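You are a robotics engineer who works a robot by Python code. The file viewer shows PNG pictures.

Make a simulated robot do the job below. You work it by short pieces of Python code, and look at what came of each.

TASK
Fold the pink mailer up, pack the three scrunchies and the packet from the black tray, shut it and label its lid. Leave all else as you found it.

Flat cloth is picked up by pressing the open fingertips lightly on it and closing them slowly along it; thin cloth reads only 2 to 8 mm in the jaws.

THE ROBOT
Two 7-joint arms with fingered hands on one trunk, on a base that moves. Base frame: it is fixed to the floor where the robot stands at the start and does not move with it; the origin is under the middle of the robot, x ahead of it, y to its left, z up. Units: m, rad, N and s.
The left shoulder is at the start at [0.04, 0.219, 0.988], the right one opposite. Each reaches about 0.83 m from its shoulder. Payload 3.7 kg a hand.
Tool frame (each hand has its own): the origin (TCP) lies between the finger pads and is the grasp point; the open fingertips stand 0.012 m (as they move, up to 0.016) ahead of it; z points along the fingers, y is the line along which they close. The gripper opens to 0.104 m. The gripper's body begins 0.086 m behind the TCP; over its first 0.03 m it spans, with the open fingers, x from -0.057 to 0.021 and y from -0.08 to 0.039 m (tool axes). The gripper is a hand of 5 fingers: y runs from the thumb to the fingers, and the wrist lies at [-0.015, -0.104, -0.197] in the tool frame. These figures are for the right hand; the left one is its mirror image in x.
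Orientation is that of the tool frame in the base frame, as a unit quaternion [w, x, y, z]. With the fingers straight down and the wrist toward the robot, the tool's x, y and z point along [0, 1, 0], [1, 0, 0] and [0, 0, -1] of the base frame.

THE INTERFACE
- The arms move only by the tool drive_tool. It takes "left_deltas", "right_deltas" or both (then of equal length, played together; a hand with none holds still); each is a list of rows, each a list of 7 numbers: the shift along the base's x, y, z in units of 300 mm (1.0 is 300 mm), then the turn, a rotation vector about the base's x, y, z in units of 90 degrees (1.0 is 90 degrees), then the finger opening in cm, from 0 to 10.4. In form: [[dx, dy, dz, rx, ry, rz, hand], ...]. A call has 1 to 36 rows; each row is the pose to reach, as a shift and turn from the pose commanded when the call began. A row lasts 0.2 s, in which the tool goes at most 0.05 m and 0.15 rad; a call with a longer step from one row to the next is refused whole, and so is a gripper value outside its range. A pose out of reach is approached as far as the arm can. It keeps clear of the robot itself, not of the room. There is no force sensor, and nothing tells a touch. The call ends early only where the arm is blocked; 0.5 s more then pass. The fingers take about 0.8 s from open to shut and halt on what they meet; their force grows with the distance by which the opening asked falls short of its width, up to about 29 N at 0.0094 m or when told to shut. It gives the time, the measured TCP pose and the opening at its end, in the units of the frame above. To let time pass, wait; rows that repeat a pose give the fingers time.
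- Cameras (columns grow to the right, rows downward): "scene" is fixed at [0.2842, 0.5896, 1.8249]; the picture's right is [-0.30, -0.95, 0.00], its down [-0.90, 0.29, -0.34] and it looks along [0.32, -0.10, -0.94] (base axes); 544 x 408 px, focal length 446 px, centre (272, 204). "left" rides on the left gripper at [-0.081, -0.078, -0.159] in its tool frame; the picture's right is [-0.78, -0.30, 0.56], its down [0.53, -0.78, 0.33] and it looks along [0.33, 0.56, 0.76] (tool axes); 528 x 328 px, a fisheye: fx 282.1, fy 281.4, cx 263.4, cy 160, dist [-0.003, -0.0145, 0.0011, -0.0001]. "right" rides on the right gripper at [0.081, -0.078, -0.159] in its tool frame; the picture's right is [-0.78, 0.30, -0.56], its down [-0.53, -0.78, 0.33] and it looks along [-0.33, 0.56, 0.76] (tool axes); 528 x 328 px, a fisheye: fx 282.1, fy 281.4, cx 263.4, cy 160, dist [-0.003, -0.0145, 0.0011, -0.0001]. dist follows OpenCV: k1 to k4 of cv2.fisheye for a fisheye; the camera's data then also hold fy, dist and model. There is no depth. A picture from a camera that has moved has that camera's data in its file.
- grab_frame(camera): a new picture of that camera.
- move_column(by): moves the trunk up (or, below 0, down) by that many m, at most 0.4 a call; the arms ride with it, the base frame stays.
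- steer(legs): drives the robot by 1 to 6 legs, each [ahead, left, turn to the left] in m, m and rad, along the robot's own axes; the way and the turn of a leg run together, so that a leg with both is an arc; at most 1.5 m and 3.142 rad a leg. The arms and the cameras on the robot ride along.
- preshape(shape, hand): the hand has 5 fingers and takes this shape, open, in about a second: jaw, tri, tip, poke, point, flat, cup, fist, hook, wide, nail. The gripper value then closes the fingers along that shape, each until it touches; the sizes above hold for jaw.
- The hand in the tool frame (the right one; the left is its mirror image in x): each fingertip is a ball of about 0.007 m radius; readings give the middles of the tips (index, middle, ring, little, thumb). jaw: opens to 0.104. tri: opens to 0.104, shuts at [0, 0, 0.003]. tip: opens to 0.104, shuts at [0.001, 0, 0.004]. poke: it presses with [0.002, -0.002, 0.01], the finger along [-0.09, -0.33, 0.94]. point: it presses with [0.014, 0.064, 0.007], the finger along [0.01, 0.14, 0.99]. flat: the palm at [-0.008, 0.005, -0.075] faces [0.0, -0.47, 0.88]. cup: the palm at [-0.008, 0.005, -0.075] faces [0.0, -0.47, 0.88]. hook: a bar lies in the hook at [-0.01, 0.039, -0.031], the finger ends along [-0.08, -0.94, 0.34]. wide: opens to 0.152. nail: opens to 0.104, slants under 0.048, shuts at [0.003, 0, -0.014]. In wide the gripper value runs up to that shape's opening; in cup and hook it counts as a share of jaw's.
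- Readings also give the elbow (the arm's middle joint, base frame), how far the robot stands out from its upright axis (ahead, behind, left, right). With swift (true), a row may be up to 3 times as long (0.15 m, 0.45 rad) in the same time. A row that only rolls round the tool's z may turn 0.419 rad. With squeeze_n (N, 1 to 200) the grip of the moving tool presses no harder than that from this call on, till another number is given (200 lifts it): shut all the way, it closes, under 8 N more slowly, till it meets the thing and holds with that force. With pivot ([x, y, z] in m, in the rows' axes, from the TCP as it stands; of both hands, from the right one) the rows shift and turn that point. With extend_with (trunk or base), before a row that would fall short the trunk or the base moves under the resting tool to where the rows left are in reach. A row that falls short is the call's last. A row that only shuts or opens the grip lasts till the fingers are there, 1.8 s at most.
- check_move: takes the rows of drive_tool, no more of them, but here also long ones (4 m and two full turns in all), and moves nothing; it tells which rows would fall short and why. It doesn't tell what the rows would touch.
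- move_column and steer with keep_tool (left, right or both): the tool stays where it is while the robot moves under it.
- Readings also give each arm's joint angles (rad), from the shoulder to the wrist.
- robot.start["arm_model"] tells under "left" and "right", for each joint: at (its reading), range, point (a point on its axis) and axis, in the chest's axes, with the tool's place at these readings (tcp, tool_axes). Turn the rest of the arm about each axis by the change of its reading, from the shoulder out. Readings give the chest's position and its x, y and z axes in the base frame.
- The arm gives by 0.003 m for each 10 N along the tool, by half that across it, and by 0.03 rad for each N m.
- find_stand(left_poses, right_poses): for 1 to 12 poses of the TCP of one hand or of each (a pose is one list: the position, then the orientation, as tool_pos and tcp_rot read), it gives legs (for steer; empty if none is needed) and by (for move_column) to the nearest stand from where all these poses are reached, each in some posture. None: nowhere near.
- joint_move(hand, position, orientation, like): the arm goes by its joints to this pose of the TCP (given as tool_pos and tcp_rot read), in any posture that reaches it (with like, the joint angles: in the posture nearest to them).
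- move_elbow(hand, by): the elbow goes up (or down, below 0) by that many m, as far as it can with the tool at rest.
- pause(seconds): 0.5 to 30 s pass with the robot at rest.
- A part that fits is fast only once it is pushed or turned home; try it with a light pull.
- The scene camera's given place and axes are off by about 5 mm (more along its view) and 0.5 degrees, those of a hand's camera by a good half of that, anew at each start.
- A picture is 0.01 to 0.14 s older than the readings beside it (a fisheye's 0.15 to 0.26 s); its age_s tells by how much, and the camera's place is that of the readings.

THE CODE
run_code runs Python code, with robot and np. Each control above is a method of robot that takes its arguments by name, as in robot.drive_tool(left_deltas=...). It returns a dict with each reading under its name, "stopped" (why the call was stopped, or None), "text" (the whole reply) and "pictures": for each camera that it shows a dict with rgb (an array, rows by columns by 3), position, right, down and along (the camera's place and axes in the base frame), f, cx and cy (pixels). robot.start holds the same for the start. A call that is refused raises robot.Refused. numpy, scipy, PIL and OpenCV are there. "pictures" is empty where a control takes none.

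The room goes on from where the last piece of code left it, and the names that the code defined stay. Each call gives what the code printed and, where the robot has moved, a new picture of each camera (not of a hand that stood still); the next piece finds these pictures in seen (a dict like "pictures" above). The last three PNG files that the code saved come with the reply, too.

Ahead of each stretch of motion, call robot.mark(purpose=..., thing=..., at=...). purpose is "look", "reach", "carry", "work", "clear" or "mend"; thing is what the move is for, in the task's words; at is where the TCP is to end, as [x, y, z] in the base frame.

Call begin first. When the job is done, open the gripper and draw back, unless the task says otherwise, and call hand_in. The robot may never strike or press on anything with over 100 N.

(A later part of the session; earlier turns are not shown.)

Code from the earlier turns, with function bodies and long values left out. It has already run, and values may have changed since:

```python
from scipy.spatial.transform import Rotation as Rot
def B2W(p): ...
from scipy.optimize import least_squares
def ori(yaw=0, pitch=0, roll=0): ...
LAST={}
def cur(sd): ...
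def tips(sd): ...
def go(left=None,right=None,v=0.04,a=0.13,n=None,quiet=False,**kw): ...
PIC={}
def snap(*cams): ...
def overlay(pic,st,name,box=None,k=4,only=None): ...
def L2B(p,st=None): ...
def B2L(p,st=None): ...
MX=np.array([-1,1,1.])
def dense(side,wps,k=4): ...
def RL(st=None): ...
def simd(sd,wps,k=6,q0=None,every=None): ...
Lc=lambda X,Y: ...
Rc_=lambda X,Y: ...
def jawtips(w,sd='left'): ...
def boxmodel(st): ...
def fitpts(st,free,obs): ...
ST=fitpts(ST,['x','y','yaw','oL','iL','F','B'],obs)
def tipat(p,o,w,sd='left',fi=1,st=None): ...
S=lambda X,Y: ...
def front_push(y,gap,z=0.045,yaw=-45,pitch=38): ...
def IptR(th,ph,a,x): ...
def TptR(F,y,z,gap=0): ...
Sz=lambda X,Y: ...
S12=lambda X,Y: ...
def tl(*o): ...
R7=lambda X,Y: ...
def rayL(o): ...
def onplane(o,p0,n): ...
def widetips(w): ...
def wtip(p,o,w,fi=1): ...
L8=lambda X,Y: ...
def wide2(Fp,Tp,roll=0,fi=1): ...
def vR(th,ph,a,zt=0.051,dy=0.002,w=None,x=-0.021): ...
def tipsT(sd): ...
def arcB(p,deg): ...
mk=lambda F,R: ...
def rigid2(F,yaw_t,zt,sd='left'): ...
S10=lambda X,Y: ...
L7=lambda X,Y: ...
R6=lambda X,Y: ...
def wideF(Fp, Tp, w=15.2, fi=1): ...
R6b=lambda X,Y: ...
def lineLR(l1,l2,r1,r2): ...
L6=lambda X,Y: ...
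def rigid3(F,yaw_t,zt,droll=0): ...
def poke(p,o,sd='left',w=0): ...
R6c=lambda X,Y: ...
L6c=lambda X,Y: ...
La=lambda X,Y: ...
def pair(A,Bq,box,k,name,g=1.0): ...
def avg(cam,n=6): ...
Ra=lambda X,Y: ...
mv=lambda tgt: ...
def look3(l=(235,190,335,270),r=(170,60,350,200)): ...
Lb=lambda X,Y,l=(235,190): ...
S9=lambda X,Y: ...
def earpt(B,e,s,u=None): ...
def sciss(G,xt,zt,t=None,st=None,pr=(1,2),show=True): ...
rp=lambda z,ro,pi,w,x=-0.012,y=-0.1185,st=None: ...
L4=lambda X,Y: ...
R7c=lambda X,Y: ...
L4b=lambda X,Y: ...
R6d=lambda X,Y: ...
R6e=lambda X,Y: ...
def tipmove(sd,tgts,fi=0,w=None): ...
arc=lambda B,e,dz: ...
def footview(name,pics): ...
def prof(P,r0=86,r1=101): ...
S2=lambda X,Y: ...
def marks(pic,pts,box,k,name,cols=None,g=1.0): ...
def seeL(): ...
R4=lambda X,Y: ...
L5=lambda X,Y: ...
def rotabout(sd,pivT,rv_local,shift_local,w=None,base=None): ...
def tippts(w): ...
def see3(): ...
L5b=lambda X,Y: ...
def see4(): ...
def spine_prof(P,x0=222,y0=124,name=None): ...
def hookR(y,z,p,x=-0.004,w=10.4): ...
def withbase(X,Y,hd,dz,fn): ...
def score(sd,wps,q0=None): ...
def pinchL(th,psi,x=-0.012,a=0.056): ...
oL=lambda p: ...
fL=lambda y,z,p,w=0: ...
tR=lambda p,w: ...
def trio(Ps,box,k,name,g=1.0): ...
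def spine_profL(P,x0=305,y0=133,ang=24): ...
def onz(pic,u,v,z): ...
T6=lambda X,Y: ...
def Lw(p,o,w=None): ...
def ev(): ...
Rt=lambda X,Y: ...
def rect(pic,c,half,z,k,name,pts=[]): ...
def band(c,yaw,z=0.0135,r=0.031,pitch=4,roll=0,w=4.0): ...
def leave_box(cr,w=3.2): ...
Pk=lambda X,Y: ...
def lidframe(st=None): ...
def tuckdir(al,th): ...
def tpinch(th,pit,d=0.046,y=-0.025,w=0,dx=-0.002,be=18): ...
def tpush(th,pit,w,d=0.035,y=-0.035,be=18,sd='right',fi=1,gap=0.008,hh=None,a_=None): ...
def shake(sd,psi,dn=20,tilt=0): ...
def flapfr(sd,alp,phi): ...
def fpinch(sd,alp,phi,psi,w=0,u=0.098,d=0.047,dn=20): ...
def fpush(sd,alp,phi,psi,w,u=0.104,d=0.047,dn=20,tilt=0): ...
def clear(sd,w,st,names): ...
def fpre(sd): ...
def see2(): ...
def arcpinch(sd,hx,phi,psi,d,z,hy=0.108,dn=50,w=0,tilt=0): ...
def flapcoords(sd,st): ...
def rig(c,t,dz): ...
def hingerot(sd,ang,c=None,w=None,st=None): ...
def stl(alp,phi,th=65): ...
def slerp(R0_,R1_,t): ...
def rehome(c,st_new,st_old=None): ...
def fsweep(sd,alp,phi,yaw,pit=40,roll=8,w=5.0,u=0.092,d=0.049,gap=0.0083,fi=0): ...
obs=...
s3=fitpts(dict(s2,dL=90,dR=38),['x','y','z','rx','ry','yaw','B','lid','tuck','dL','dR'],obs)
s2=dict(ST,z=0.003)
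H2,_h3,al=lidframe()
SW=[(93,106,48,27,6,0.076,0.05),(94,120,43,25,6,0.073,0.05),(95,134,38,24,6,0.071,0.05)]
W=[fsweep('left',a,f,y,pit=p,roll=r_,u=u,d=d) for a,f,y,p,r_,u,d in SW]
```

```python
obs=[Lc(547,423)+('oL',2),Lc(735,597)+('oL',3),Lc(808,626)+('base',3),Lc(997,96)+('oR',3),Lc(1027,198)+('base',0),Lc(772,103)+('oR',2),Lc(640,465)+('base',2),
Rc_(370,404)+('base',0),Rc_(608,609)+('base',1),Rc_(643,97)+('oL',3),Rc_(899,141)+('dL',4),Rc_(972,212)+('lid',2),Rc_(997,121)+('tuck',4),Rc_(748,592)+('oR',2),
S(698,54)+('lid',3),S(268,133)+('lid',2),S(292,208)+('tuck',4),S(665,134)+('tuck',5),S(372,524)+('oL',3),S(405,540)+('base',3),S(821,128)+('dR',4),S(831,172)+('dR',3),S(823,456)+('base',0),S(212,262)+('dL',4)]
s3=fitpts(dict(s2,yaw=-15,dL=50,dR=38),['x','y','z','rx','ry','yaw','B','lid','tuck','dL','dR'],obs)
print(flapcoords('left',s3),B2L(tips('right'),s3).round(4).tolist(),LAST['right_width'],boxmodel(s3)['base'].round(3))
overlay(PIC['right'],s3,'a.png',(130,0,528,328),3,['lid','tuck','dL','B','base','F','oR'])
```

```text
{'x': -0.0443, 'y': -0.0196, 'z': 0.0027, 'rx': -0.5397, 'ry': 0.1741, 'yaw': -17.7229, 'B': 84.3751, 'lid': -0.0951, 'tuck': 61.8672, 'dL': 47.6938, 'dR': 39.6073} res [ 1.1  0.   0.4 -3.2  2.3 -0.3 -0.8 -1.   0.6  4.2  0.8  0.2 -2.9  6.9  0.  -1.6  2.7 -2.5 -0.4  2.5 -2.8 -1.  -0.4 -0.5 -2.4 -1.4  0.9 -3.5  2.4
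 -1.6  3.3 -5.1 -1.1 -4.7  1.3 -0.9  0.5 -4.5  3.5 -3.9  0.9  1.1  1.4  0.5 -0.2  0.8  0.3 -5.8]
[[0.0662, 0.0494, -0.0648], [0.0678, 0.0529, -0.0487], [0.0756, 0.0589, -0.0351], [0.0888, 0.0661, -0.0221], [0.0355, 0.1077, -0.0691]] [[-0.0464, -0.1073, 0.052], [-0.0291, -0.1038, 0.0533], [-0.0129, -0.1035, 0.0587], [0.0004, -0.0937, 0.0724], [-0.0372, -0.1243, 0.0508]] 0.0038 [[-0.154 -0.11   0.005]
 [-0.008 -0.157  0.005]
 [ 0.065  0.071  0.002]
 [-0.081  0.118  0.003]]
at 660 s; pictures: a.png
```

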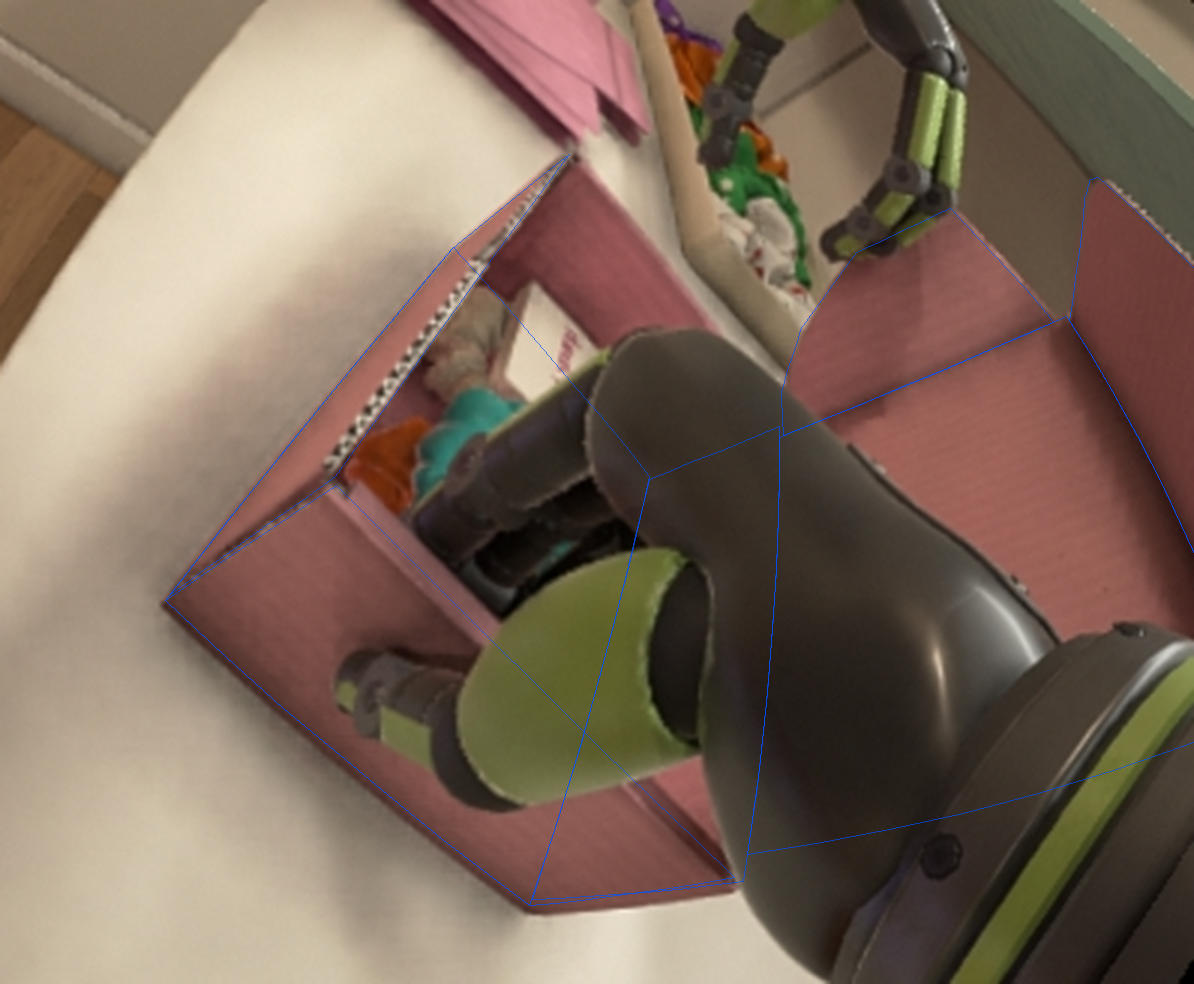

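```python
ST.update({k:v for k,v in s3.items() if k not in('z','rx','ry')});s2=dict(ST,z=0.003)
TG=dict(ST,x=-0.058,y=-0.008,yaw=-5)
nT=np.array([0,-0.47,0.88]);nT/=np.linalg.norm(nT);fT=np.array([0,nT[2],-nT[1]])
def flatR(sd,de,toe=0,lean=0):
    f=np.array([np.cos(np.radians(de)),0,-np.sin(np.radians(de))]);n=np.array([0,1.,0])
    R=np.c_[np.cross(f,n),f,n]@np.c_[[1,0,0],fT,nT].T
    R=Rot.from_euler('z',toe,degrees=True).as_matrix()@Rot.from_euler('x',lean,degrees=True).as_matrix()@R
    return R if sd=='right' else np.diag([1,-1,1])@R@np.diag([-1,1,1])
midT=np.array([-0.011,0.106,-0.019])
def flatat(sd,p,de,toe=0,st=None,ptT=None,lean=0):
    R=flatR(sd,de,toe,lean);pt=(midT*(MX if sd=='left' else 1)) if ptT is None else ptT
    return (L2B(np.array(p)-R@pt,st),RL(st)@R,10.4)
for de in (25,40):
  for sd in ('right','left'):
    sy=1 if sd=='left' else -1
    W=[flatat(sd,[0.09,sy*0.21,0.18],de,-5,TG),flatat(sd,[0.10,sy*0.116,0.17],de,-10,TG),flatat(sd,[0.04,sy*0.116,0.15],de-8,-10,TG),flatat(sd,[0.005,sy*0.116,0.125],de-15,-10,TG)]
    print(de,B2L(W[0][0],TG));simd(sd,[(W[0][0]+[0,0,0.03],slerp(cur(sd)[1],W[0][1],0.5),5)]+W)
```

```text
25 [ 0.0241 -0.1373  0.2257]
right [-0.046 -0.147  0.256] [ 1.46  0.78 -1.43  1.76  1.63 -0.41  0.68] e 0.0001 elb [-0.34 -0.54  0.32] wr [-0.14 -0.33  0.34]
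right [-0.046 -0.147  0.226] [ 0.75  0.46 -0.83  2.13  0.22 -1.24  2.48] e 0.0 elb [-0.36 -0.46  0.14] wr [-0.24 -0.24  0.29]
right [-0.021 -0.049  0.216] [ 0.81  0.12 -0.98  1.89 -0.06 -1.35  2.58] e 0.0 elb [-0.32 -0.36  0.13] wr [-0.22 -0.12  0.28]
right [-0.086 -0.043  0.185] [ 0.65  0.18 -1.14  2.06 -0.37 -1.35  2.67] e 0.0 elb [-0.37 -0.37  0.1 ] wr [-0.29 -0.12  0.23]
right [-0.124 -0.039  0.151] [ 0.53  0.24 -1.28  2.06 -0.66 -1.28  2.78] e 0.0 elb [-0.4  -0.38  0.08] wr [-0.34 -0.11  0.17]
25 [0.0241 0.1373 0.2257]
left [-0.022  0.127  0.256] [ 1.01  1.38 -0.93  1.92  1.57 -0.5   0.77] e 0.0 elb [-0.41  0.42  0.32] wr [-0.16  0.27  0.35]
left [-0.022  0.127  0.226] [ 0.7   1.41 -0.82  2.07  0.83 -0.42  2.4 ] e 0.0 elb [-0.43  0.43  0.31] wr [-0.2   0.25  0.29]
left [-0.014  0.026  0.216] [ 0.72  1.03 -0.8   2.17  0.42 -0.89  2.64] e 0.0 elb [-0.36  0.37  0.22] wr [-0.2   0.14  0.28]
left [-0.08   0.031  0.185] [ 0.36  1.11 -0.72  2.36 -0.06 -0.82  2.88] e 0.0 elb [-0.42  0.39  0.21] wr [-0.27  0.14  0.22]
left [-0.118  0.034  0.151] [-0.05  1.01 -0.54  2.37 -0.49 -0.7   2.95] e 0.0 elb [-0.48  0.39  0.17] wr [-0.31  0.14  0.17]
40 [ 0.0383 -0.1385  0.2428]
right [-0.032 -0.149  0.273] [ 1.56  0.72 -1.45  1.67  1.7  -0.58  0.77] e 0.0 elb [-0.33 -0.53  0.35] wr [-0.12 -0.33  0.38]
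right [-0.032 -0.149  0.243] [ 1.28  0.62 -1.2   2.01  0.71 -1.21  2.8 ] e 0.0 elb [-0.32 -0.51  0.27] wr [-0.2  -0.25  0.35]
right [-0.007 -0.053  0.233] [ 1.29  0.26 -1.26  1.8   0.52 -1.36  2.95] e 0.0 elb [-0.27 -0.41  0.26] wr [-0.19 -0.13  0.34]
right [-0.075 -0.046  0.204] [ 1.04  0.25 -1.26  2.05  0.15 -1.52  2.95] e 0.0 elb [-0.29 -0.4   0.19] wr [-0.27 -0.12  0.29]
right [-0.115 -0.041  0.171] [ 0.87  0.26 -1.36  2.14 -0.16 -1.54  2.95] e 0.0 elb [-0.32 -0.4   0.15] wr [-0.32 -0.12  0.24]
40 [0.0383 0.1385 0.2428]
left [-0.008  0.127  0.273] [ 1.14  1.28 -0.91  1.85  1.5  -0.78  0.9 ] e 0.0 elb [-0.38  0.41  0.31] wr [-0.14  0.26  0.39]
left [-0.008  0.127  0.243] [ 1.02  1.33 -0.93  1.95  1.34 -0.78  2.1 ] e 0.0 elb [-0.4   0.42  0.31] wr [-0.16  0.25  0.35]
left [0.    0.027 0.233] [ 1.06  1.03 -0.97  2.05  0.88 -1.02  2.56] e 0.0 elb [-0.33  0.37  0.27] wr [-0.16  0.14  0.34]
left [-0.068  0.032  0.204] [ 0.82  1.19 -0.96  2.34  0.48 -0.93  2.82] e 0.0 elb [-0.38  0.4   0.27] wr [-0.24  0.14  0.29]
left [-0.109  0.034  0.171] [ 0.42  1.21 -0.82  2.45  0.05 -0.88  2.95] e 0.0 elb [-0.42  0.41  0.24] wr [-0.29  0.14  0.24]
at 660 s; pictures: none, as the robot has not moved
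```

```python
TG=dict(ST,x=-0.064,y=-0.008,yaw=-5)
H2=np.array([0.083,0,0.078])
def tuckfr(alp,th):
    a=np.radians(alp);h=H2+0.15*np.array([-np.cos(a),0,np.sin(a)]);t,n=tuckdir(alp,th);return h,t,n
def corner(sd,alp,th,phi,dt=0.042,yt=0.068,u=0.105,d=0.031,gt=0.0083,gf=0.0083,gm=0.002,st=None,show=False):
    sy=1 if sd=='left' else -1;h,t,n=tuckfr(alp,th);o,U,D,N=flapfr(sd,alp,phi)
    pi=h+dt*t+gt*n+[0,sy*yt,0];pt=o+u*U+d*D+gf*N
    R0_=Rot.from_euler('y',-(94-alp),degrees=True).as_matrix()@ori(-sy*85,38,0)
    def pose(x):
        R=Rot.from_rotvec(x[:3]).as_matrix()@R0_;T=jawtips(x[3]*10,sd)@R.T;return R,pi-T[0],T+pi-T[0]
    def f(x):
        R,p,T=pose(x);return np.r_[(T[4]-pt),0.5*((T[1]-h)@n-gt-gm)]
    r=least_squares(f,[0,0,0,0.5]);R,p,T=pose(r.x);w=float(r.x[3]*10)
    if show: print(sd,(alp,th,phi),'w',round(w,2),'p',p.round(3),'z',R[:,2].round(2),'y',R[:,1].round(2),'res',abs(r.fun).max().round(4))
    return (L2B(p,st),RL(st)@R,w)
def stc(alp,th,phi,st=None): return dict(st or ST,z=0.003,B=85,lid=180-alp-85,dL=phi,dR=phi,tuck=th)
seq=[(94,62,40,dict(gt=0.022,gf=0.026,gm=0.008,u=0.11,d=0.04)),(94,80,42,dict(gf=0.02,gm=0.005,u=0.106,d=0.04)),(93,100,44,dict(d=0.042)),(92,102,70,dict(d=0.035)),(91,104,98,{}),(70,105,98,{}),(45,106,98,{}),(24,108,96,{})]
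STs=dict(ST);ST.update(TG)
for sd in ('right','left'):
    W=[corner(sd,a,t,f,show=(sd=='right'),**k) for a,t,f,k in seq]
    if sd=='right':
        for w,(a,t,f,k) in zip(W,seq): print(clear(sd,w,stc(a,t,f),['lid','tuck','dR','oR','F']))
    simd(sd,W)
ST.update(STs)
```

```text
right (94, 62, 40) w 10.46 p [ 0.081 -0.113  0.231] z [-0.12  0.67 -0.74] y [-0.08  0.73  0.68] res 0.0
right (94, 80, 42) w 9.08 p [ 0.07  -0.11   0.218] z [-0.02  0.6  -0.8 ] y [-0.17  0.79  0.59] res 0.0
right (93, 100, 44) w 7.57 p [ 0.059 -0.107  0.211] z [ 0.23  0.56 -0.8 ] y [-0.13  0.83  0.54] res 0.0
right (92, 102, 70) w 6.03 p [ 0.053 -0.1    0.21 ] z [ 0.34  0.61 -0.71] y [-0.08  0.77  0.63] res 0.0
right (91, 104, 98) w 4.7 p [ 0.049 -0.093  0.208] z [ 0.43  0.69 -0.58] y [-0.08  0.67  0.74] res 0.0
right (70, 105, 98) w 4.65 p [ 0.005 -0.093  0.187] z [ 0.63  0.68 -0.38] y [-0.34  0.68  0.65] res 0.0
right (45, 106, 98) w 4.6 p [-0.034 -0.093  0.144] z [ 0.74  0.67 -0.06] y [-0.58  0.68  0.44] res 0.0
right (24, 108, 96) w 4.58 p [-0.049 -0.093  0.097] z [0.73 0.65 0.24] y [-0.69  0.7   0.19] res 0.0
{'lid': (0.033, 7), 'tuck': (0.015, 0), 'dR': (0.019, 28), 'oR': (0.108, 28), 'F': (0.192, 28)}
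{'lid': (0.018, 14), 'tuck': (0.001, 0), 'dR': (0.013, 28), 'oR': (0.103, 28), 'F': (0.185, 28)}
{'lid': (0.012, 14), 'tuck': (0.001, 0), 'dR': (0.001, 28), 'oR': (0.1, 28), 'F': (0.172, 28)}
{'lid': (0.012, 14), 'tuck': (0.001, 0), 'dR': (0.001, 28), 'oR': (0.098, 28), 'F': (0.163, 29)}
{'lid': (0.012, 14), 'tuck': (0.001, 0), 'dR': (0.001, 28), 'oR': (0.097, 28), 'F': (0.153, 31)}
{'lid': (0.012, 14), 'tuck': (0.001, 0), 'dR': (0.001, 28), 'oR': (0.079, 29), 'F': (0.106, 31)}
{'lid': (0.013, 14), 'tuck': (0.001, 0), 'dR': (0.001, 28), 'oR': (0.039, 29), 'F': (0.05, 31)}
{'lid': (0.013, 14), 'tuck': (0.001, 0), 'dR': (0.001, 28), 'oR': (0.0, 29), 'F': (0.01, 1)}
right [ 0.006 -0.127  0.231] [ 1.35  0.18 -1.    0.6   2.38 -1.43 -1.41] e 0.0 elb [-0.25 -0.38  0.29] wr [ 0.04 -0.34  0.3 ]
right [-0.004 -0.124  0.218] [ 1.32  0.27 -1.04  0.84  2.3  -1.32 -1.4 ] e 0.0 elb [-0.26 -0.41  0.28] wr [ 0.02 -0.32  0.32]
right [-0.015 -0.12   0.211] [ 1.23  0.46 -1.07  1.31  2.13 -0.92 -1.27] e 0.0 elb [-0.29 -0.47  0.26] wr [-0.05 -0.31  0.32]
right [-0.02  -0.112  0.21 ] [ 1.12  0.52 -1.04  1.47  2.09 -0.7  -1.26] e 0.0 elb [-0.31 -0.48  0.23] wr [-0.08 -0.31  0.29]
right [-0.023 -0.104  0.208] [ 0.95  0.52 -0.93  1.56  2.13 -0.56 -1.41] e 0.0 elb [-0.34 -0.48  0.19] wr [-0.1  -0.31  0.25]
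right [-0.067 -0.101  0.187] [ 0.67  0.53 -0.79  1.76  2.07 -0.5  -1.86] e 0.0 elb [-0.39 -0.48  0.13] wr [-0.16 -0.3   0.2 ]
right [-0.106 -0.097  0.144] [ 0.32  0.38 -0.57  1.76  2.13 -0.71 -2.61] e 0.0 elb [-0.46 -0.43  0.07] wr [-0.2  -0.3   0.12]
right [-0.121 -0.096  0.097] [ 0.1  -0.25  0.1   1.64  1.57 -1.48 -2.95] e 0.0156 elb [-0.5  -0.24  0.04] wr [-0.21 -0.3   0.06]
left [0.026 0.097 0.231] [ 1.47  0.46 -1.19  0.16  2.57 -1.96 -1.67] e 0.0132 elb [-0.21  0.22  0.33] wr [0.07 0.3  0.31]
left [0.015 0.096 0.218] [ 1.51  0.57 -1.52  0.41  2.8  -1.82 -1.78] e 0.0 elb [-0.22  0.25  0.33] wr [0.07 0.29 0.32]
left [0.004 0.094 0.211] [ 1.47  0.93 -1.49  1.08  2.77 -1.3  -1.8 ] e 0.0 elb [-0.28  0.35  0.33] wr [0.   0.29 0.32]
left [-0.003  0.087  0.21 ] [ 1.3   1.03 -1.33  1.27  2.81 -1.11 -1.84] e 0.0 elb [-0.31  0.37  0.3 ] wr [-0.03  0.29  0.29]
left [-0.007  0.08   0.208] [ 0.96  1.03 -0.96  1.35  2.81 -1.03 -1.91] e 0.0 elb [-0.33  0.37  0.26] wr [-0.05  0.29  0.25]
left [-0.051  0.084  0.187] [ 0.51  1.06 -0.56  1.56  2.81 -1.   -2.35] e 0.0 elb [-0.39  0.39  0.21] wr [-0.11  0.3   0.2 ]
left [-0.09   0.087  0.144] [ 0.18  0.94 -0.33  1.57  2.8  -1.15 -2.93] e 0.0 elb [-0.43  0.37  0.16] wr [-0.15  0.3   0.12]
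left [-0.105  0.089  0.097] [ 0.22  0.15  0.52  1.37  1.95 -1.88 -2.95] e 0.0001 elb [-0.42  0.17  0.05] wr [-0.16  0.3   0.04]
at 660 s; pictures: none, as the robot has not moved
```

```python
def corner(sd,alp,th,phi,dt=0.034,yt=0.066,u=0.105,d=0.038,gt=0.0083,gf=0.0083,zx=0.27,lag=0,st=None,show=False):
    sy=1 if sd=='left' else -1;h,t,n=tuckfr(alp,th);o,U,D,N=flapfr(sd,alp,phi)
    pi=h+dt*t+gt*n+[0,sy*yt,0];pt=o+u*U+d*D+gf*N
    Rl=Rot.from_euler('y',-(94-alp-lag),degrees=True).as_matrix();R0_=Rl@ori(-sy*75,38,0)
    def pose(x):
        R=Rot.from_rotvec(x[:3]).as_matrix()@R0_;T=jawtips(x[3]*10,sd)@R.T;return R,pi-T[0],T+pi-T[0]
    def f(x):
        R,p,T=pose(x);return np.r_[(T[4]-pt),0.05*((Rl.T@R)[0,2]-zx)]
    r=least_squares(f,[0,0,0,0.5]);R,p,T=pose(r.x);w=float(r.x[3]*10)
    if show: print(sd,(alp,th,phi),'w',round(w,2),'p',p.round(3),'z',R[:,2].round(2),'y',R[:,1].round(2),'gaps',((T[:4]-h)@n-0.0083).round(3),'dt',((T[:4]-h)@t).round(3))
    return (L2B(p,st),RL(st)@R,w)
seq=[(94,62,42,dict(gt=0.02,gf=0.02,u=0.118,d=0.048,zx=0.3)),(94,80,42,dict(gf=0.02,u=0.109,d=0.05,zx=0.3)),(93,96,44,dict(d=0.05,zx=0.3)),(92,98,70,dict(d=0.042,zx=0.3)),(91,100,98,dict(zx=0.33)),(70,100,98,dict(zx=0.33)),(55,100,98,dict(zx=0.33)),(42,98,98,dict(zx=0.33,lag=6))]
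STs=dict(ST);ST.update(TG)
for sd in ('right','left'):
    W=[corner(sd,a,t,f,show=(sd=='right'),**k) for a,t,f,k in seq]
    if sd=='right':
        for w,(a,t,f,k) in zip(W,seq): print(clear(sd,w,stc(a,t,f),['lid','tuck','dR','oR','F']))
    simd(sd,W)
ST.update(STs)
```

```text
right (94, 62, 42) w 9.71 p [ 0.077 -0.113  0.233] z [ 0.3   0.56 -0.77] y [0.06 0.79 0.6 ] gaps [0.012 0.023 0.037 0.054] dt [0.034 0.022 0.013 0.014]
right (94, 80, 42) w 9.34 p [ 0.069 -0.114  0.219] z [ 0.3   0.52 -0.8 ] y [-0.04  0.84  0.54] gaps [0.    0.008 0.02  0.038] dt [0.034 0.019 0.007 0.003]
right (93, 96, 44) w 8.24 p [ 0.06  -0.11   0.213] z [ 0.31  0.5  -0.8 ] y [0.02 0.84 0.54] gaps [-0.     0.003  0.01   0.027] dt [ 0.034  0.018  0.003 -0.007]
right (92, 98, 70) w 6.52 p [ 0.054 -0.1    0.212] z [ 0.33  0.57 -0.76] y [0.11 0.77 0.63] gaps [-0.     0.001  0.006  0.02 ] dt [ 0.034  0.018  0.003 -0.007]
right (91, 100, 98) w 5.0 p [ 0.05  -0.091  0.21 ] z [ 0.36  0.67 -0.65] y [0.15 0.65 0.75] gaps [-0.    -0.001  0.003  0.013] dt [ 0.034  0.018  0.004 -0.006]
right (70, 100, 98) w 5.0 p [ 0.005 -0.091  0.189] z [ 0.57  0.67 -0.48] y [-0.13  0.65  0.75] gaps [ 0.    -0.001  0.003  0.013] dt [ 0.034  0.018  0.004 -0.006]
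right (55, 100, 98) w 5.0 p [-0.021 -0.091  0.165] z [ 0.68  0.67 -0.31] y [-0.32  0.65  0.69] gaps [ 0.    -0.001  0.003  0.013] dt [ 0.034  0.018  0.004 -0.006]
right (42, 98, 98) w 5.09 p [-0.038 -0.091  0.14 ] z [ 0.69  0.7  -0.21] y [-0.47  0.64  0.61] gaps [-0.    -0.001  0.002  0.012] dt [ 0.034  0.018  0.003 -0.008]
{'lid': (0.031, 7), 'tuck': (0.013, 0), 'dR': (0.012, 29), 'oR': (0.116, 28), 'F': (0.189, 28)}
{'lid': (0.018, 7), 'tuck': (0.001, 0), 'dR': (0.011, 29), 'oR': (0.108, 28), 'F': (0.183, 28)}
{'lid': (0.012, 14), 'tuck': (0.001, 0), 'dR': (0.0, 29), 'oR': (0.102, 28), 'F': (0.169, 28)}
{'lid': (0.008, 14), 'tuck': (0.001, 0), 'dR': (0.001, 28), 'oR': (0.098, 28), 'F': (0.159, 28)}
{'lid': (0.004, 14), 'tuck': (0.001, 0), 'dR': (0.001, 28), 'oR': (0.098, 28), 'F': (0.152, 29)}
{'lid': (0.005, 14), 'tuck': (0.001, 0), 'dR': (0.001, 28), 'oR': (0.077, 28), 'F': (0.105, 31)}
{'lid': (0.005, 14), 'tuck': (0.001, 0), 'dR': (0.001, 28), 'oR': (0.054, 29), 'F': (0.07, 31)}
{'lid': (0.004, 14), 'tuck': (0.0, 7), 'dR': (0.001, 28), 'oR': (0.031, 29), 'F': (0.045, 31)}
right [ 0.002 -0.128  0.233] [ 1.23  0.52 -1.08  1.4   2.05 -0.73 -1.05] e 0.0 elb [-0.3  -0.48  0.26] wr [-0.07 -0.32  0.32]
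right [-0.005 -0.127  0.219] [ 1.24  0.51 -1.1   1.39  2.04 -0.81 -1.14] e 0.0 elb [-0.3  -0.48  0.26] wr [-0.06 -0.32  0.32]
right [-0.014 -0.122  0.213] [ 1.24  0.55 -1.15  1.48  1.97 -0.71 -1.01] e 0.0 elb [-0.31 -0.49  0.26] wr [-0.08 -0.31  0.32]
right [-0.019 -0.113  0.212] [ 1.18  0.57 -1.15  1.56  1.95 -0.55 -0.91] e 0.0 elb [-0.32 -0.49  0.25] wr [-0.1 -0.3  0.3]
right [-0.022 -0.103  0.21 ] [ 1.04  0.57 -1.06  1.61  2.   -0.41 -0.99] e 0.0 elb [-0.33 -0.49  0.21] wr [-0.11 -0.3   0.26]
right [-0.067 -0.099  0.189] [ 0.73  0.58 -0.89  1.81  1.95 -0.34 -1.46] e 0.0 elb [-0.38 -0.49  0.15] wr [-0.17 -0.3   0.21]
right [-0.093 -0.097  0.165] [ 0.45  0.48 -0.68  1.85  2.02 -0.46 -1.96] e 0.0 elb [-0.43 -0.46  0.09] wr [-0.2  -0.29  0.16]
right [-0.11  -0.096  0.14 ] [ 0.33  0.4  -0.58  1.79  2.09 -0.65 -2.31] e 0.0 elb [-0.46 -0.44  0.07] wr [-0.21 -0.3   0.13]
left [0.022 0.098 0.233] [ 1.05  0.86 -0.68  1.17  2.27 -1.28 -1.4 ] e 0.0 elb [-0.29  0.34  0.25] wr [-0.01  0.3   0.33]
left [0.015 0.099 0.219] [ 1.07  0.85 -0.7   1.16  2.23 -1.35 -1.49] e 0.0 elb [-0.29  0.33  0.25] wr [-0.01  0.3   0.32]
left [0.005 0.096 0.213] [ 1.01  0.91 -0.69  1.28  2.23 -1.25 -1.42] e 0.0 elb [-0.31  0.35  0.25] wr [-0.03  0.29  0.32]
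left [-0.002  0.087  0.212] [ 0.9   0.94 -0.65  1.38  2.3  -1.11 -1.37] e 0.0 elb [-0.33  0.36  0.24] wr [-0.05  0.29  0.3 ]
left [-0.006  0.079  0.21 ] [ 0.74  0.94 -0.55  1.43  2.43 -0.99 -1.42] e 0.0 elb [-0.34  0.36  0.21] wr [-0.06  0.29  0.26]
left [-0.051  0.082  0.189] [ 0.36  0.94 -0.27  1.63  2.53 -0.95 -1.9 ] e 0.0 elb [-0.4   0.37  0.17] wr [-0.12  0.29  0.21]
left [-0.077  0.085  0.165] [ 0.16  0.84 -0.12  1.66  2.55 -1.04 -2.24] e 0.0 elb [-0.44  0.35  0.14] wr [-0.15  0.3   0.16]
left [-0.094  0.086  0.14 ] [ 0.11  0.77 -0.08  1.6   2.54 -1.2  -2.47] e 0.0 elb [-0.45  0.34  0.12] wr [-0.15  0.3   0.13]
at 660 s; pictures: none, as the robot has not moved
```

```python
import inspect
print(ST, TG, H2)
snap('scene','left','right'); see2()
```

```text
{'x': -0.0443, 'y': -0.0196, 'yaw': -17.7229, 'B': 84.3751, 'lid': -0.0951, 'dR': 39.6073, 'F': 89.3886, 'eFR': 90, 'eBR': 90, 'eBL': 90, 'eFL': 90, 'oL': 90, 'iL': 180, 'rx': 0, 'z': 0, 'ry': 0, 'oR': 90, 'iR': 180, 'tuck': 61.8672, 'dL': 47.6938} {'x': -0.064, 'y': -0.008, 'yaw': -5, 'B': 84.3751, 'lid': -0.0951, 'dR': 39.6073, 'F': 89.3886, 'eFR': 90, 'eBR': 90, 'eBL': 90, 'eFL': 90, 'oL': 90, 'iL': 180, 'rx': 0, 'z': 0, 'ry': 0, 'oR': 90, 'iR': 180, 'tuck': 61.8672, 'dL': 47.6938} [0.083 0.    0.078]
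at 660 s; pictures: a.png, b.png, c.png
```

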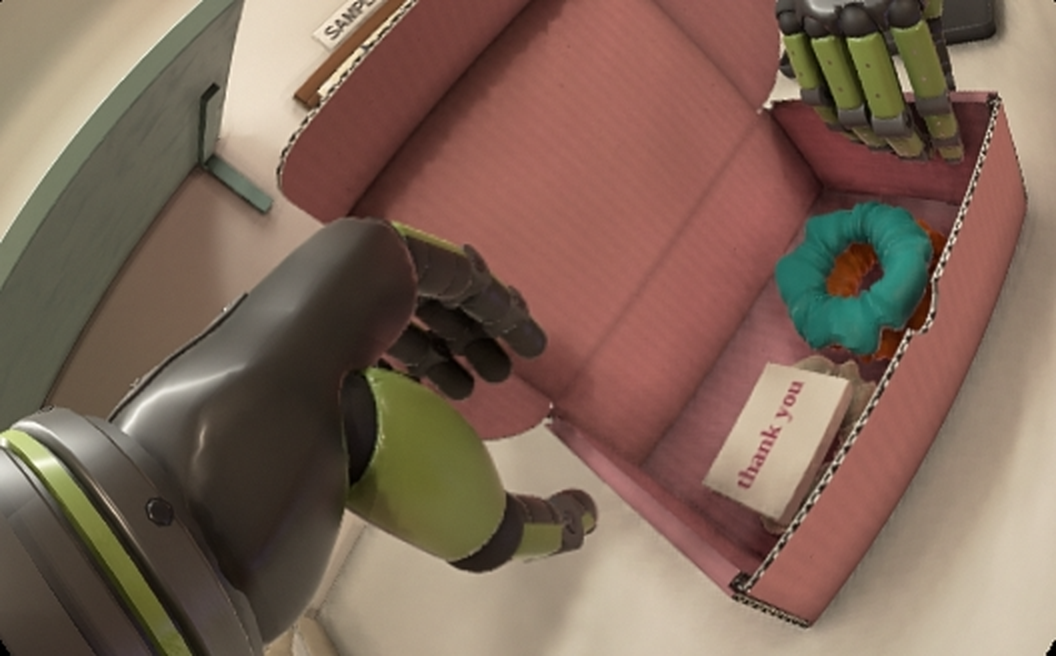

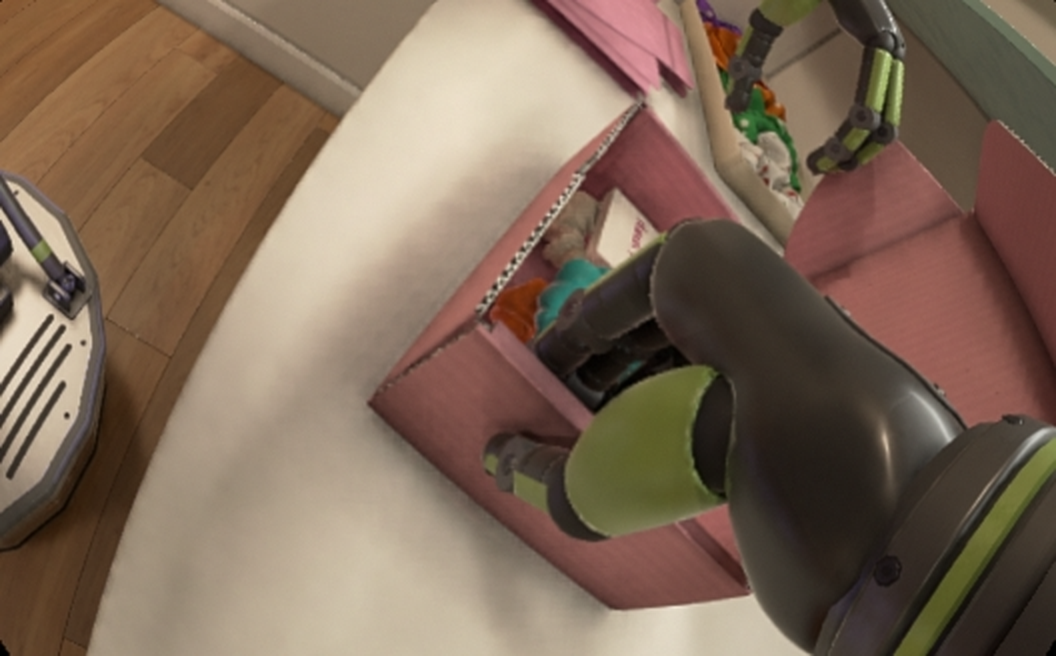

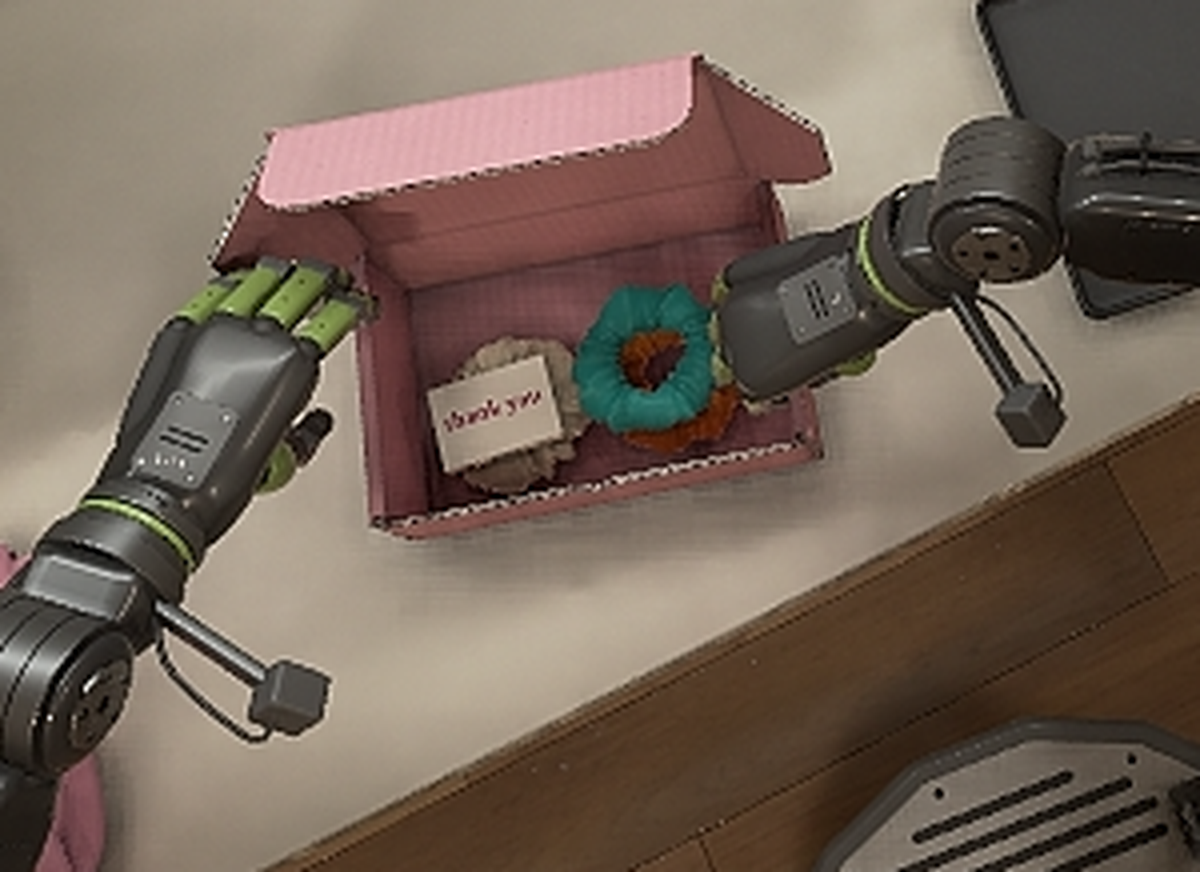

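```python
STs=dict(ST);ST.update(TG)
for sd in ('left','right'):
    w=corner(sd,94,62,42,gt=.02,gf=.02,u=.118,d=.048,zx=.3,show=True);print(w[0].round(3))
ST.update(STs)
print(cur('left')[0],cur('right')[0]);print(B2L(tips('left')).round(3));print(B2L(tips('right')).round(3))
print(LAST['right_joint angles'],LAST['left_joint angles'])
```

```text
left (94, 62, 42) w 9.71 p [0.077 0.113 0.233] z [ 0.3  -0.56 -0.77] y [ 0.06 -0.79  0.6 ] gaps [0.012 0.023 0.037 0.054] dt [0.034 0.022 0.013 0.014]
[0.022 0.098 0.233]
right (94, 62, 42) w 9.71 p [ 0.077 -0.113  0.233] z [ 0.3   0.56 -0.77] y [0.06 0.79 0.6 ] gaps [0.012 0.023 0.037 0.054] dt [0.034 0.022 0.013 0.014]
[ 0.002 -0.128  0.233]
[-0.0215  0.0925  0.1436] [-0.118  -0.1164  0.057 ]
[[ 0.011  0.095  0.151]
 [ 0.019  0.109  0.151]
 [ 0.025  0.123  0.159]
 [ 0.03   0.138  0.171]
 [-0.038  0.131  0.125]]
[[-0.046 -0.107  0.052]
 [-0.029 -0.104  0.053]
 [-0.013 -0.103  0.059]
 [ 0.    -0.094  0.072]
 [-0.037 -0.124  0.051]]
[1.269, 0.539, -1.496, 1.63, 1.714, -0.806, -0.684] [0.967, 1.21, -1.052, 1.908, 1.368, -0.517, -0.124]
at 660 s; pictures: none, as the robot has not moved
```

```python
STs=dict(ST);ST.update(TG)
cL0=corner('left',94,62,42,gt=.02,gf=.02,u=.118,d=.048,zx=.3);cR0=corner('right',94,62,42,gt=.02,gf=.02,u=.118,d=.048,zx=.3)
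ST.update(STs)
c=cur('left')
L=[(c[0]+[-0.035,0.02,0.02],c[1],6),(c[0]+[-0.035,0.07,0.10],slerp(c[1],cL0[1],0.5),8.5),(cL0[0]+[-0.02,0.05,0.055],cL0[1],9.7)]
rh=rehome(cur('right'),TG)
for w in L[:2]: print(clear('left',w,ST,['lid','tuck','dL','oL','F']))
STs=dict(ST);ST.update(TG);print(clear('left',L[1],ST,['lid','tuck','dL','oL','F']),clear('left',L[2],ST,['lid','tuck','dL','oL','F']));ST.update(STs)
simd('left',L);simd('right',[rh])
```

```text
{'lid': (0.098, 14), 'tuck': (0.062, 18), 'dL': (0.049, 21), 'oL': (0.065, 28), 'F': (0.067, 28)}
{'lid': (0.13, 14), 'tuck': (0.08, 14), 'dL': (0.093, 14), 'oL': (0.156, 28), 'F': (0.158, 28)}
{'lid': (0.082, 14), 'tuck': (0.037, 7), 'dL': (0.066, 7), 'oL': (0.158, 28), 'F': (0.168, 28)} {'lid': (0.095, 7), 'tuck': (0.052, 0), 'dL': (0.067, 28), 'oL': (0.188, 28), 'F': (0.228, 28)}
left [-0.057  0.113  0.164] [ 0.95  1.36 -1.03  2.03  1.44 -0.49 -0.13] e 0.0 elb [-0.41  0.42  0.31] wr [-0.18  0.24  0.3 ]
left [-0.057  0.163  0.244] [ 0.9   1.39 -0.77  1.73  2.37 -0.84 -1.12] e 0.0 elb [-0.42  0.43  0.32] wr [-0.14  0.33  0.36]
left [0.002 0.148 0.288] [ 1.18  0.99 -0.76  1.16  2.39 -1.37 -1.37] e 0.0 elb [-0.31  0.36  0.29] wr [-0.03  0.35  0.38]
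right [-0.115 -0.119  0.057] [ 1.25  0.47 -1.43  1.48  1.88 -0.98 -1.02] e 0.0 elb [-0.29 -0.46  0.25] wr [-0.1  -0.25  0.24]
at 660 s; pictures: none, as the robot has not moved
```

```python
robot.mark(purpose='work',thing='pink mailer (square it for shutting the lid)',at=list(map(float,B2W(rh[0]))))
c=cur('right');mid=(c[0]*0.7+rh[0]*0.3,slerp(c[1],rh[1],0.3),0)
go(left=L,right=[None,mid,rh],v=0.035,a=0.13,squeeze_n=12)
ST.update(TG);see2()
```

```text
>> left joints allow a turn about the tool's z of: [0.873, -4.363]
>> right joints allow a turn about the tool's z of: [3.491, -2.269]
t 661.8 stopped None
left p [0.003  0.1495 0.2876] err [ 0.0008  0.0011 -0.0004] rot err [ 0.1 -0.1 -0.1] w 0.0965 q [ 1.16  0.97 -0.69  1.16  2.34 -1.39 -1.34] elbow [-0.31  0.36  0.28]
right p [-0.1136 -0.1204  0.0552] err [ 0.001  -0.0017 -0.0018] rot err [0.1 0.2 0.1] w 0.0045 q [ 1.24  0.48 -1.42  1.48  1.89 -0.99 -1.03] elbow [-0.3  -0.47  0.25]
at 662 s; pictures: scene, right, left, a.png, b.png, c.png
```

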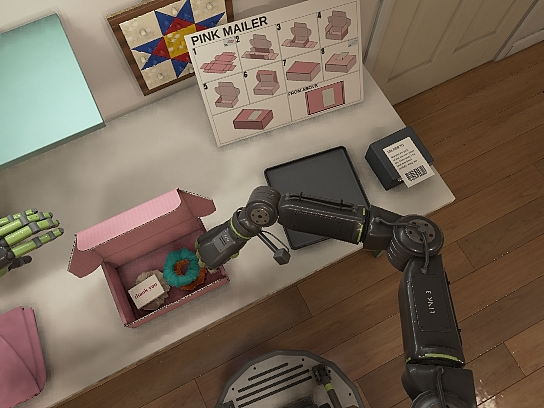

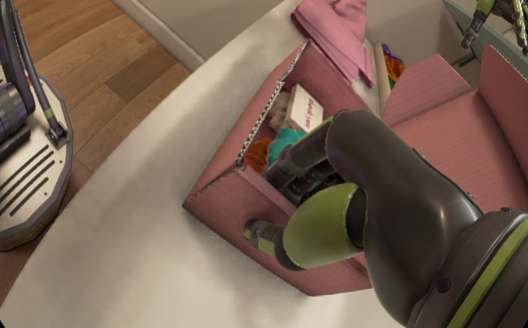

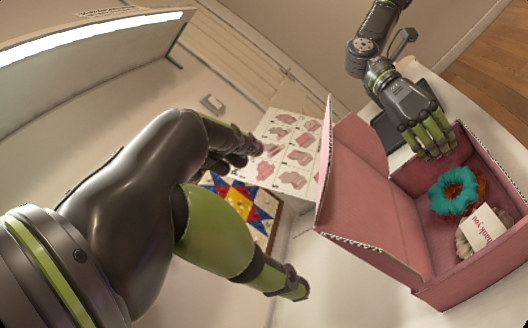

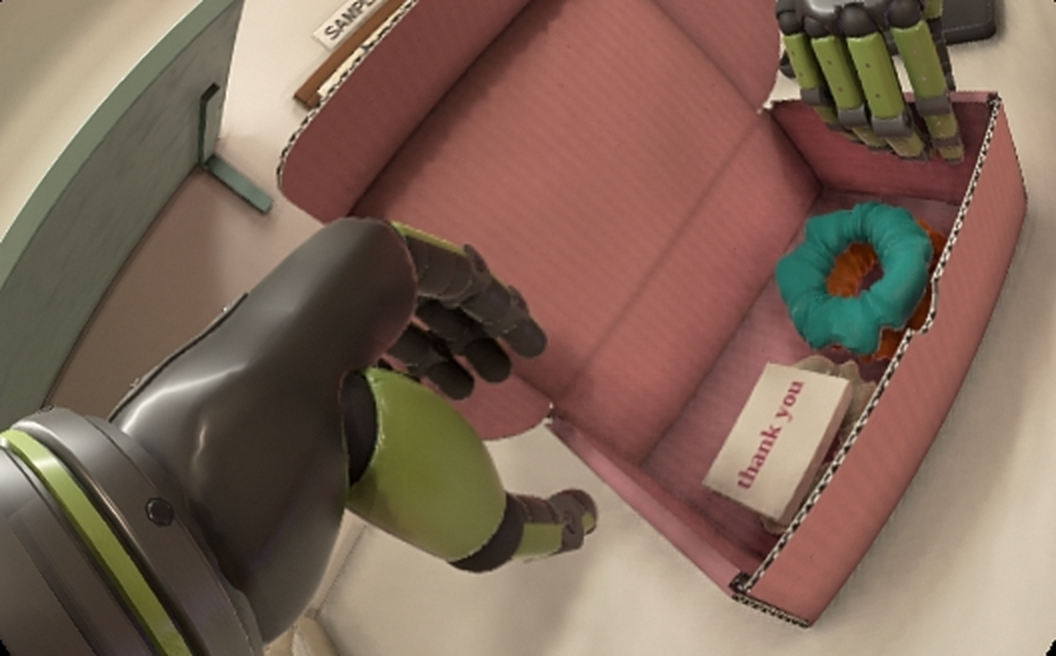

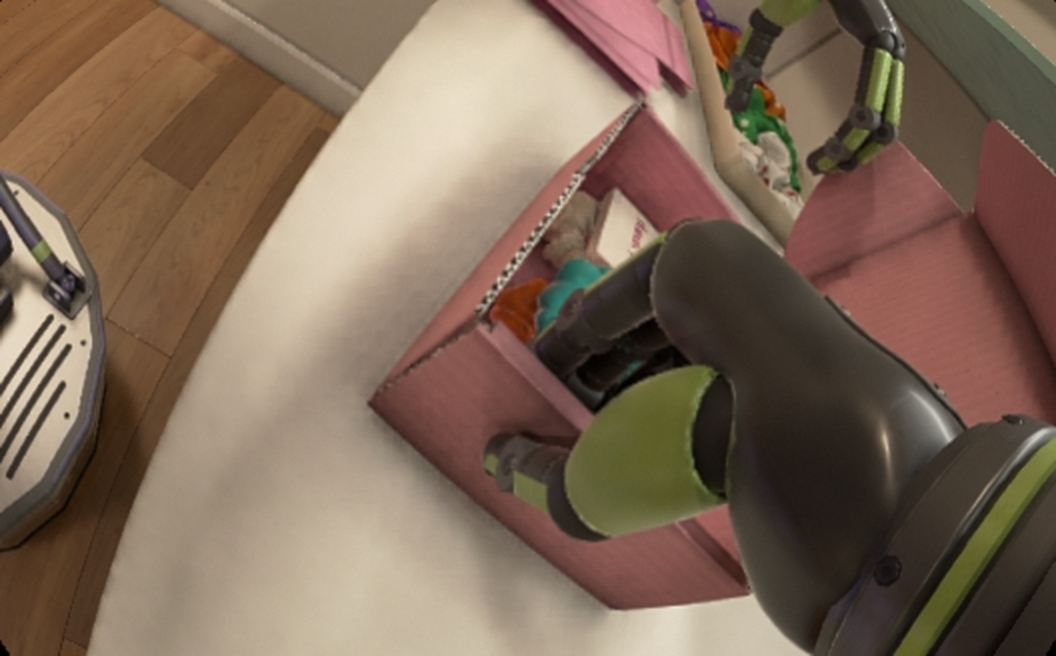

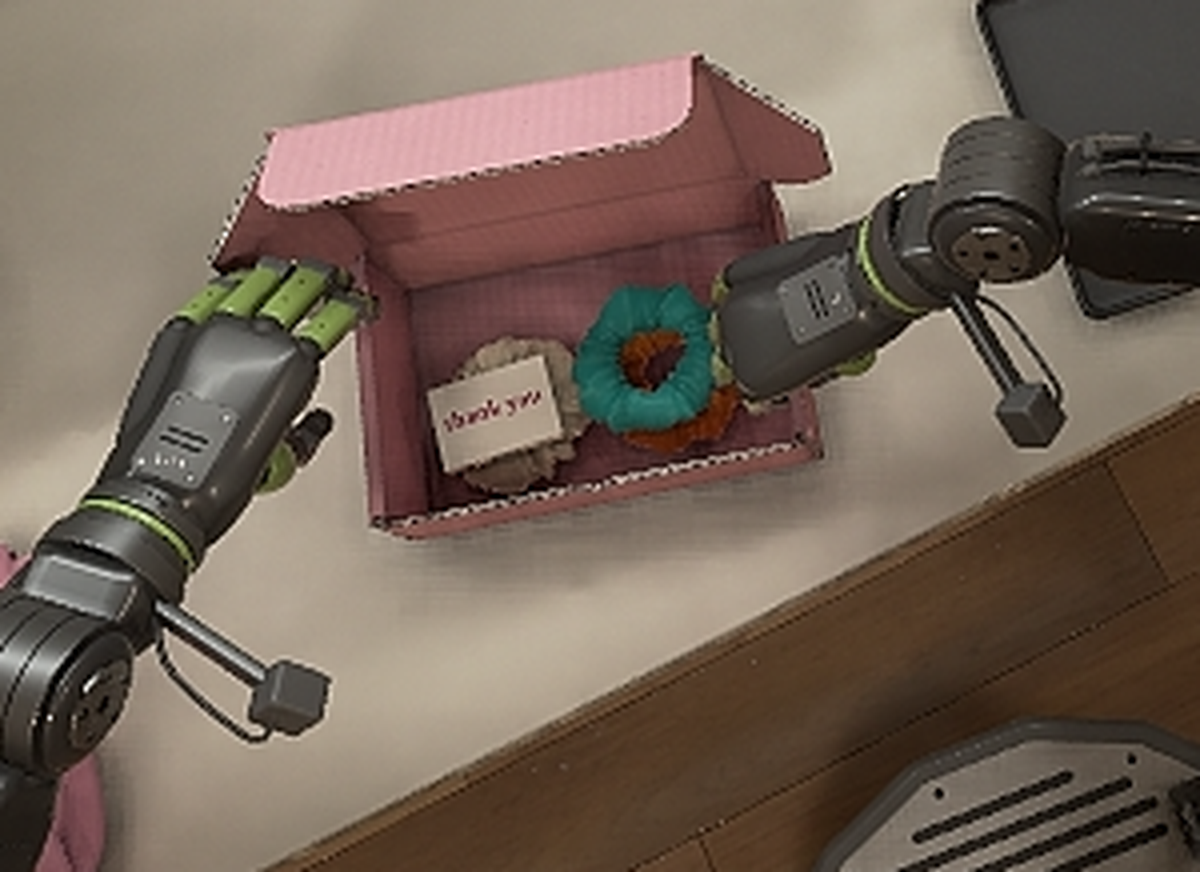

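```python
def look(): snap('scene','left','right');see2()
c=cur('right')
Rr=[(c[0],c[1],3.0),(c[0]+[-0.005,-0.008,0.05],c[1],4),(c[0]+[-0.0,-0.04,0.13],slerp(c[1],cR0[1],0.4),7),(c[0]+[0.04,-0.06,0.21],slerp(c[1],cR0[1],0.8),9),(cR0[0]+[-0.01,-0.03,0.035],cR0[1],9.7)]
for w in dense('right',[(c[0],c[1],None)]+[(w[0],w[1],None) for w in Rr],2): print(w[0].round(3),clear('right',(w[0],w[1],6),ST,['lid','tuck','dR','oR','F']))
simd('right',Rr)
```

```text
[-0.115 -0.119  0.057] {'lid': (0.08, 33), 'tuck': (0.094, 34), 'dR': (0.034, 34), 'oR': (0.024, 28), 'F': (0.013, 1)}
[-0.115 -0.119  0.057] {'lid': (0.08, 33), 'tuck': (0.094, 34), 'dR': (0.034, 34), 'oR': (0.024, 28), 'F': (0.013, 1)}
[-0.117 -0.123  0.082] {'lid': (0.085, 33), 'tuck': (0.081, 33), 'dR': (0.039, 34), 'oR': (0.029, 0), 'F': (0.015, 0)}
[-0.12  -0.127  0.107] {'lid': (0.091, 33), 'tuck': (0.067, 33), 'dR': (0.047, 33), 'oR': (0.038, 0), 'F': (0.031, 0)}
[-0.117 -0.143  0.147] {'lid': (0.092, 21), 'tuck': (0.055, 27), 'dR': (0.06, 33), 'oR': (0.07, 0), 'F': (0.073, 0)}
[-0.115 -0.159  0.187] {'lid': (0.093, 21), 'tuck': (0.047, 25), 'dR': (0.061, 21), 'oR': (0.111, 28), 'F': (0.117, 0)}
[-0.095 -0.169  0.227] {'lid': (0.085, 21), 'tuck': (0.038, 21), 'dR': (0.065, 14), 'oR': (0.146, 28), 'F': (0.16, 28)}
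[-0.075 -0.179  0.267] {'lid': (0.094, 14), 'tuck': (0.047, 7), 'dR': (0.073, 28), 'oR': (0.181, 28), 'F': (0.2, 28)}
[-0.041 -0.168  0.267] {'lid': (0.074, 14), 'tuck': (0.029, 0), 'dR': (0.049, 28), 'oR': (0.174, 28), 'F': (0.208, 28)}
[-0.008 -0.158  0.268] {'lid': (0.06, 7), 'tuck': (0.028, 0), 'dR': (0.04, 28), 'oR': (0.168, 28), 'F': (0.222, 28)}
right [-0.115 -0.119  0.057] [ 1.24  0.48 -1.43  1.5   1.87 -0.98 -1.01] e 0.0 elb [-0.29 -0.47  0.25] wr [-0.1  -0.25  0.24]
right [-0.12  -0.127  0.107] [ 1.32  0.52 -1.4   1.57  1.91 -1.04 -0.94] e 0.0 elb [-0.29 -0.48  0.28] wr [-0.1  -0.26  0.29]
right [-0.115 -0.159  0.187] [ 1.32  0.72 -1.25  1.74  2.   -0.92 -0.89] e 0.0 elb [-0.33 -0.53  0.29] wr [-0.13 -0.32  0.34]
right [-0.075 -0.179  0.267] [ 1.33  0.78 -1.12  1.69  2.1  -0.83 -0.9 ] e 0.0 elb [-0.34 -0.54  0.3 ] wr [-0.13 -0.36  0.38]
right [-0.008 -0.158  0.268] [ 1.3   0.62 -1.08  1.46  2.11 -0.77 -1.02] e 0.0 elb [-0.31 -0.5   0.28] wr [-0.08 -0.35  0.36]
at 662 s; pictures: none, as the robot has not moved
```

```python
Rr[0]=(c[0],c[1],2.2);Rr[1]=(Rr[1][0],c[1],2.6)
robot.mark(purpose='reach',thing="pink mailer's lid corners",at=list(map(float,B2W(Rr[-1][0]))))
go(right=Rr,v=0.04,n=[2,2,0,0,0])
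look()
```

```text
>> right joints allow a turn about the tool's z of: [0.349, -2.094]
t 665.4 stopped None
right p [-0.0058 -0.1594  0.27  ] err [ 0.0018 -0.0017  0.002 ] rot err [-0.  -0.2  0.1] w 0.0948 q [ 1.31  0.62 -1.09  1.44  2.13 -0.78 -1.03] elbow [-0.32 -0.5   0.28]
at 665 s; pictures: scene, right, a.png, b.png, c.png
```

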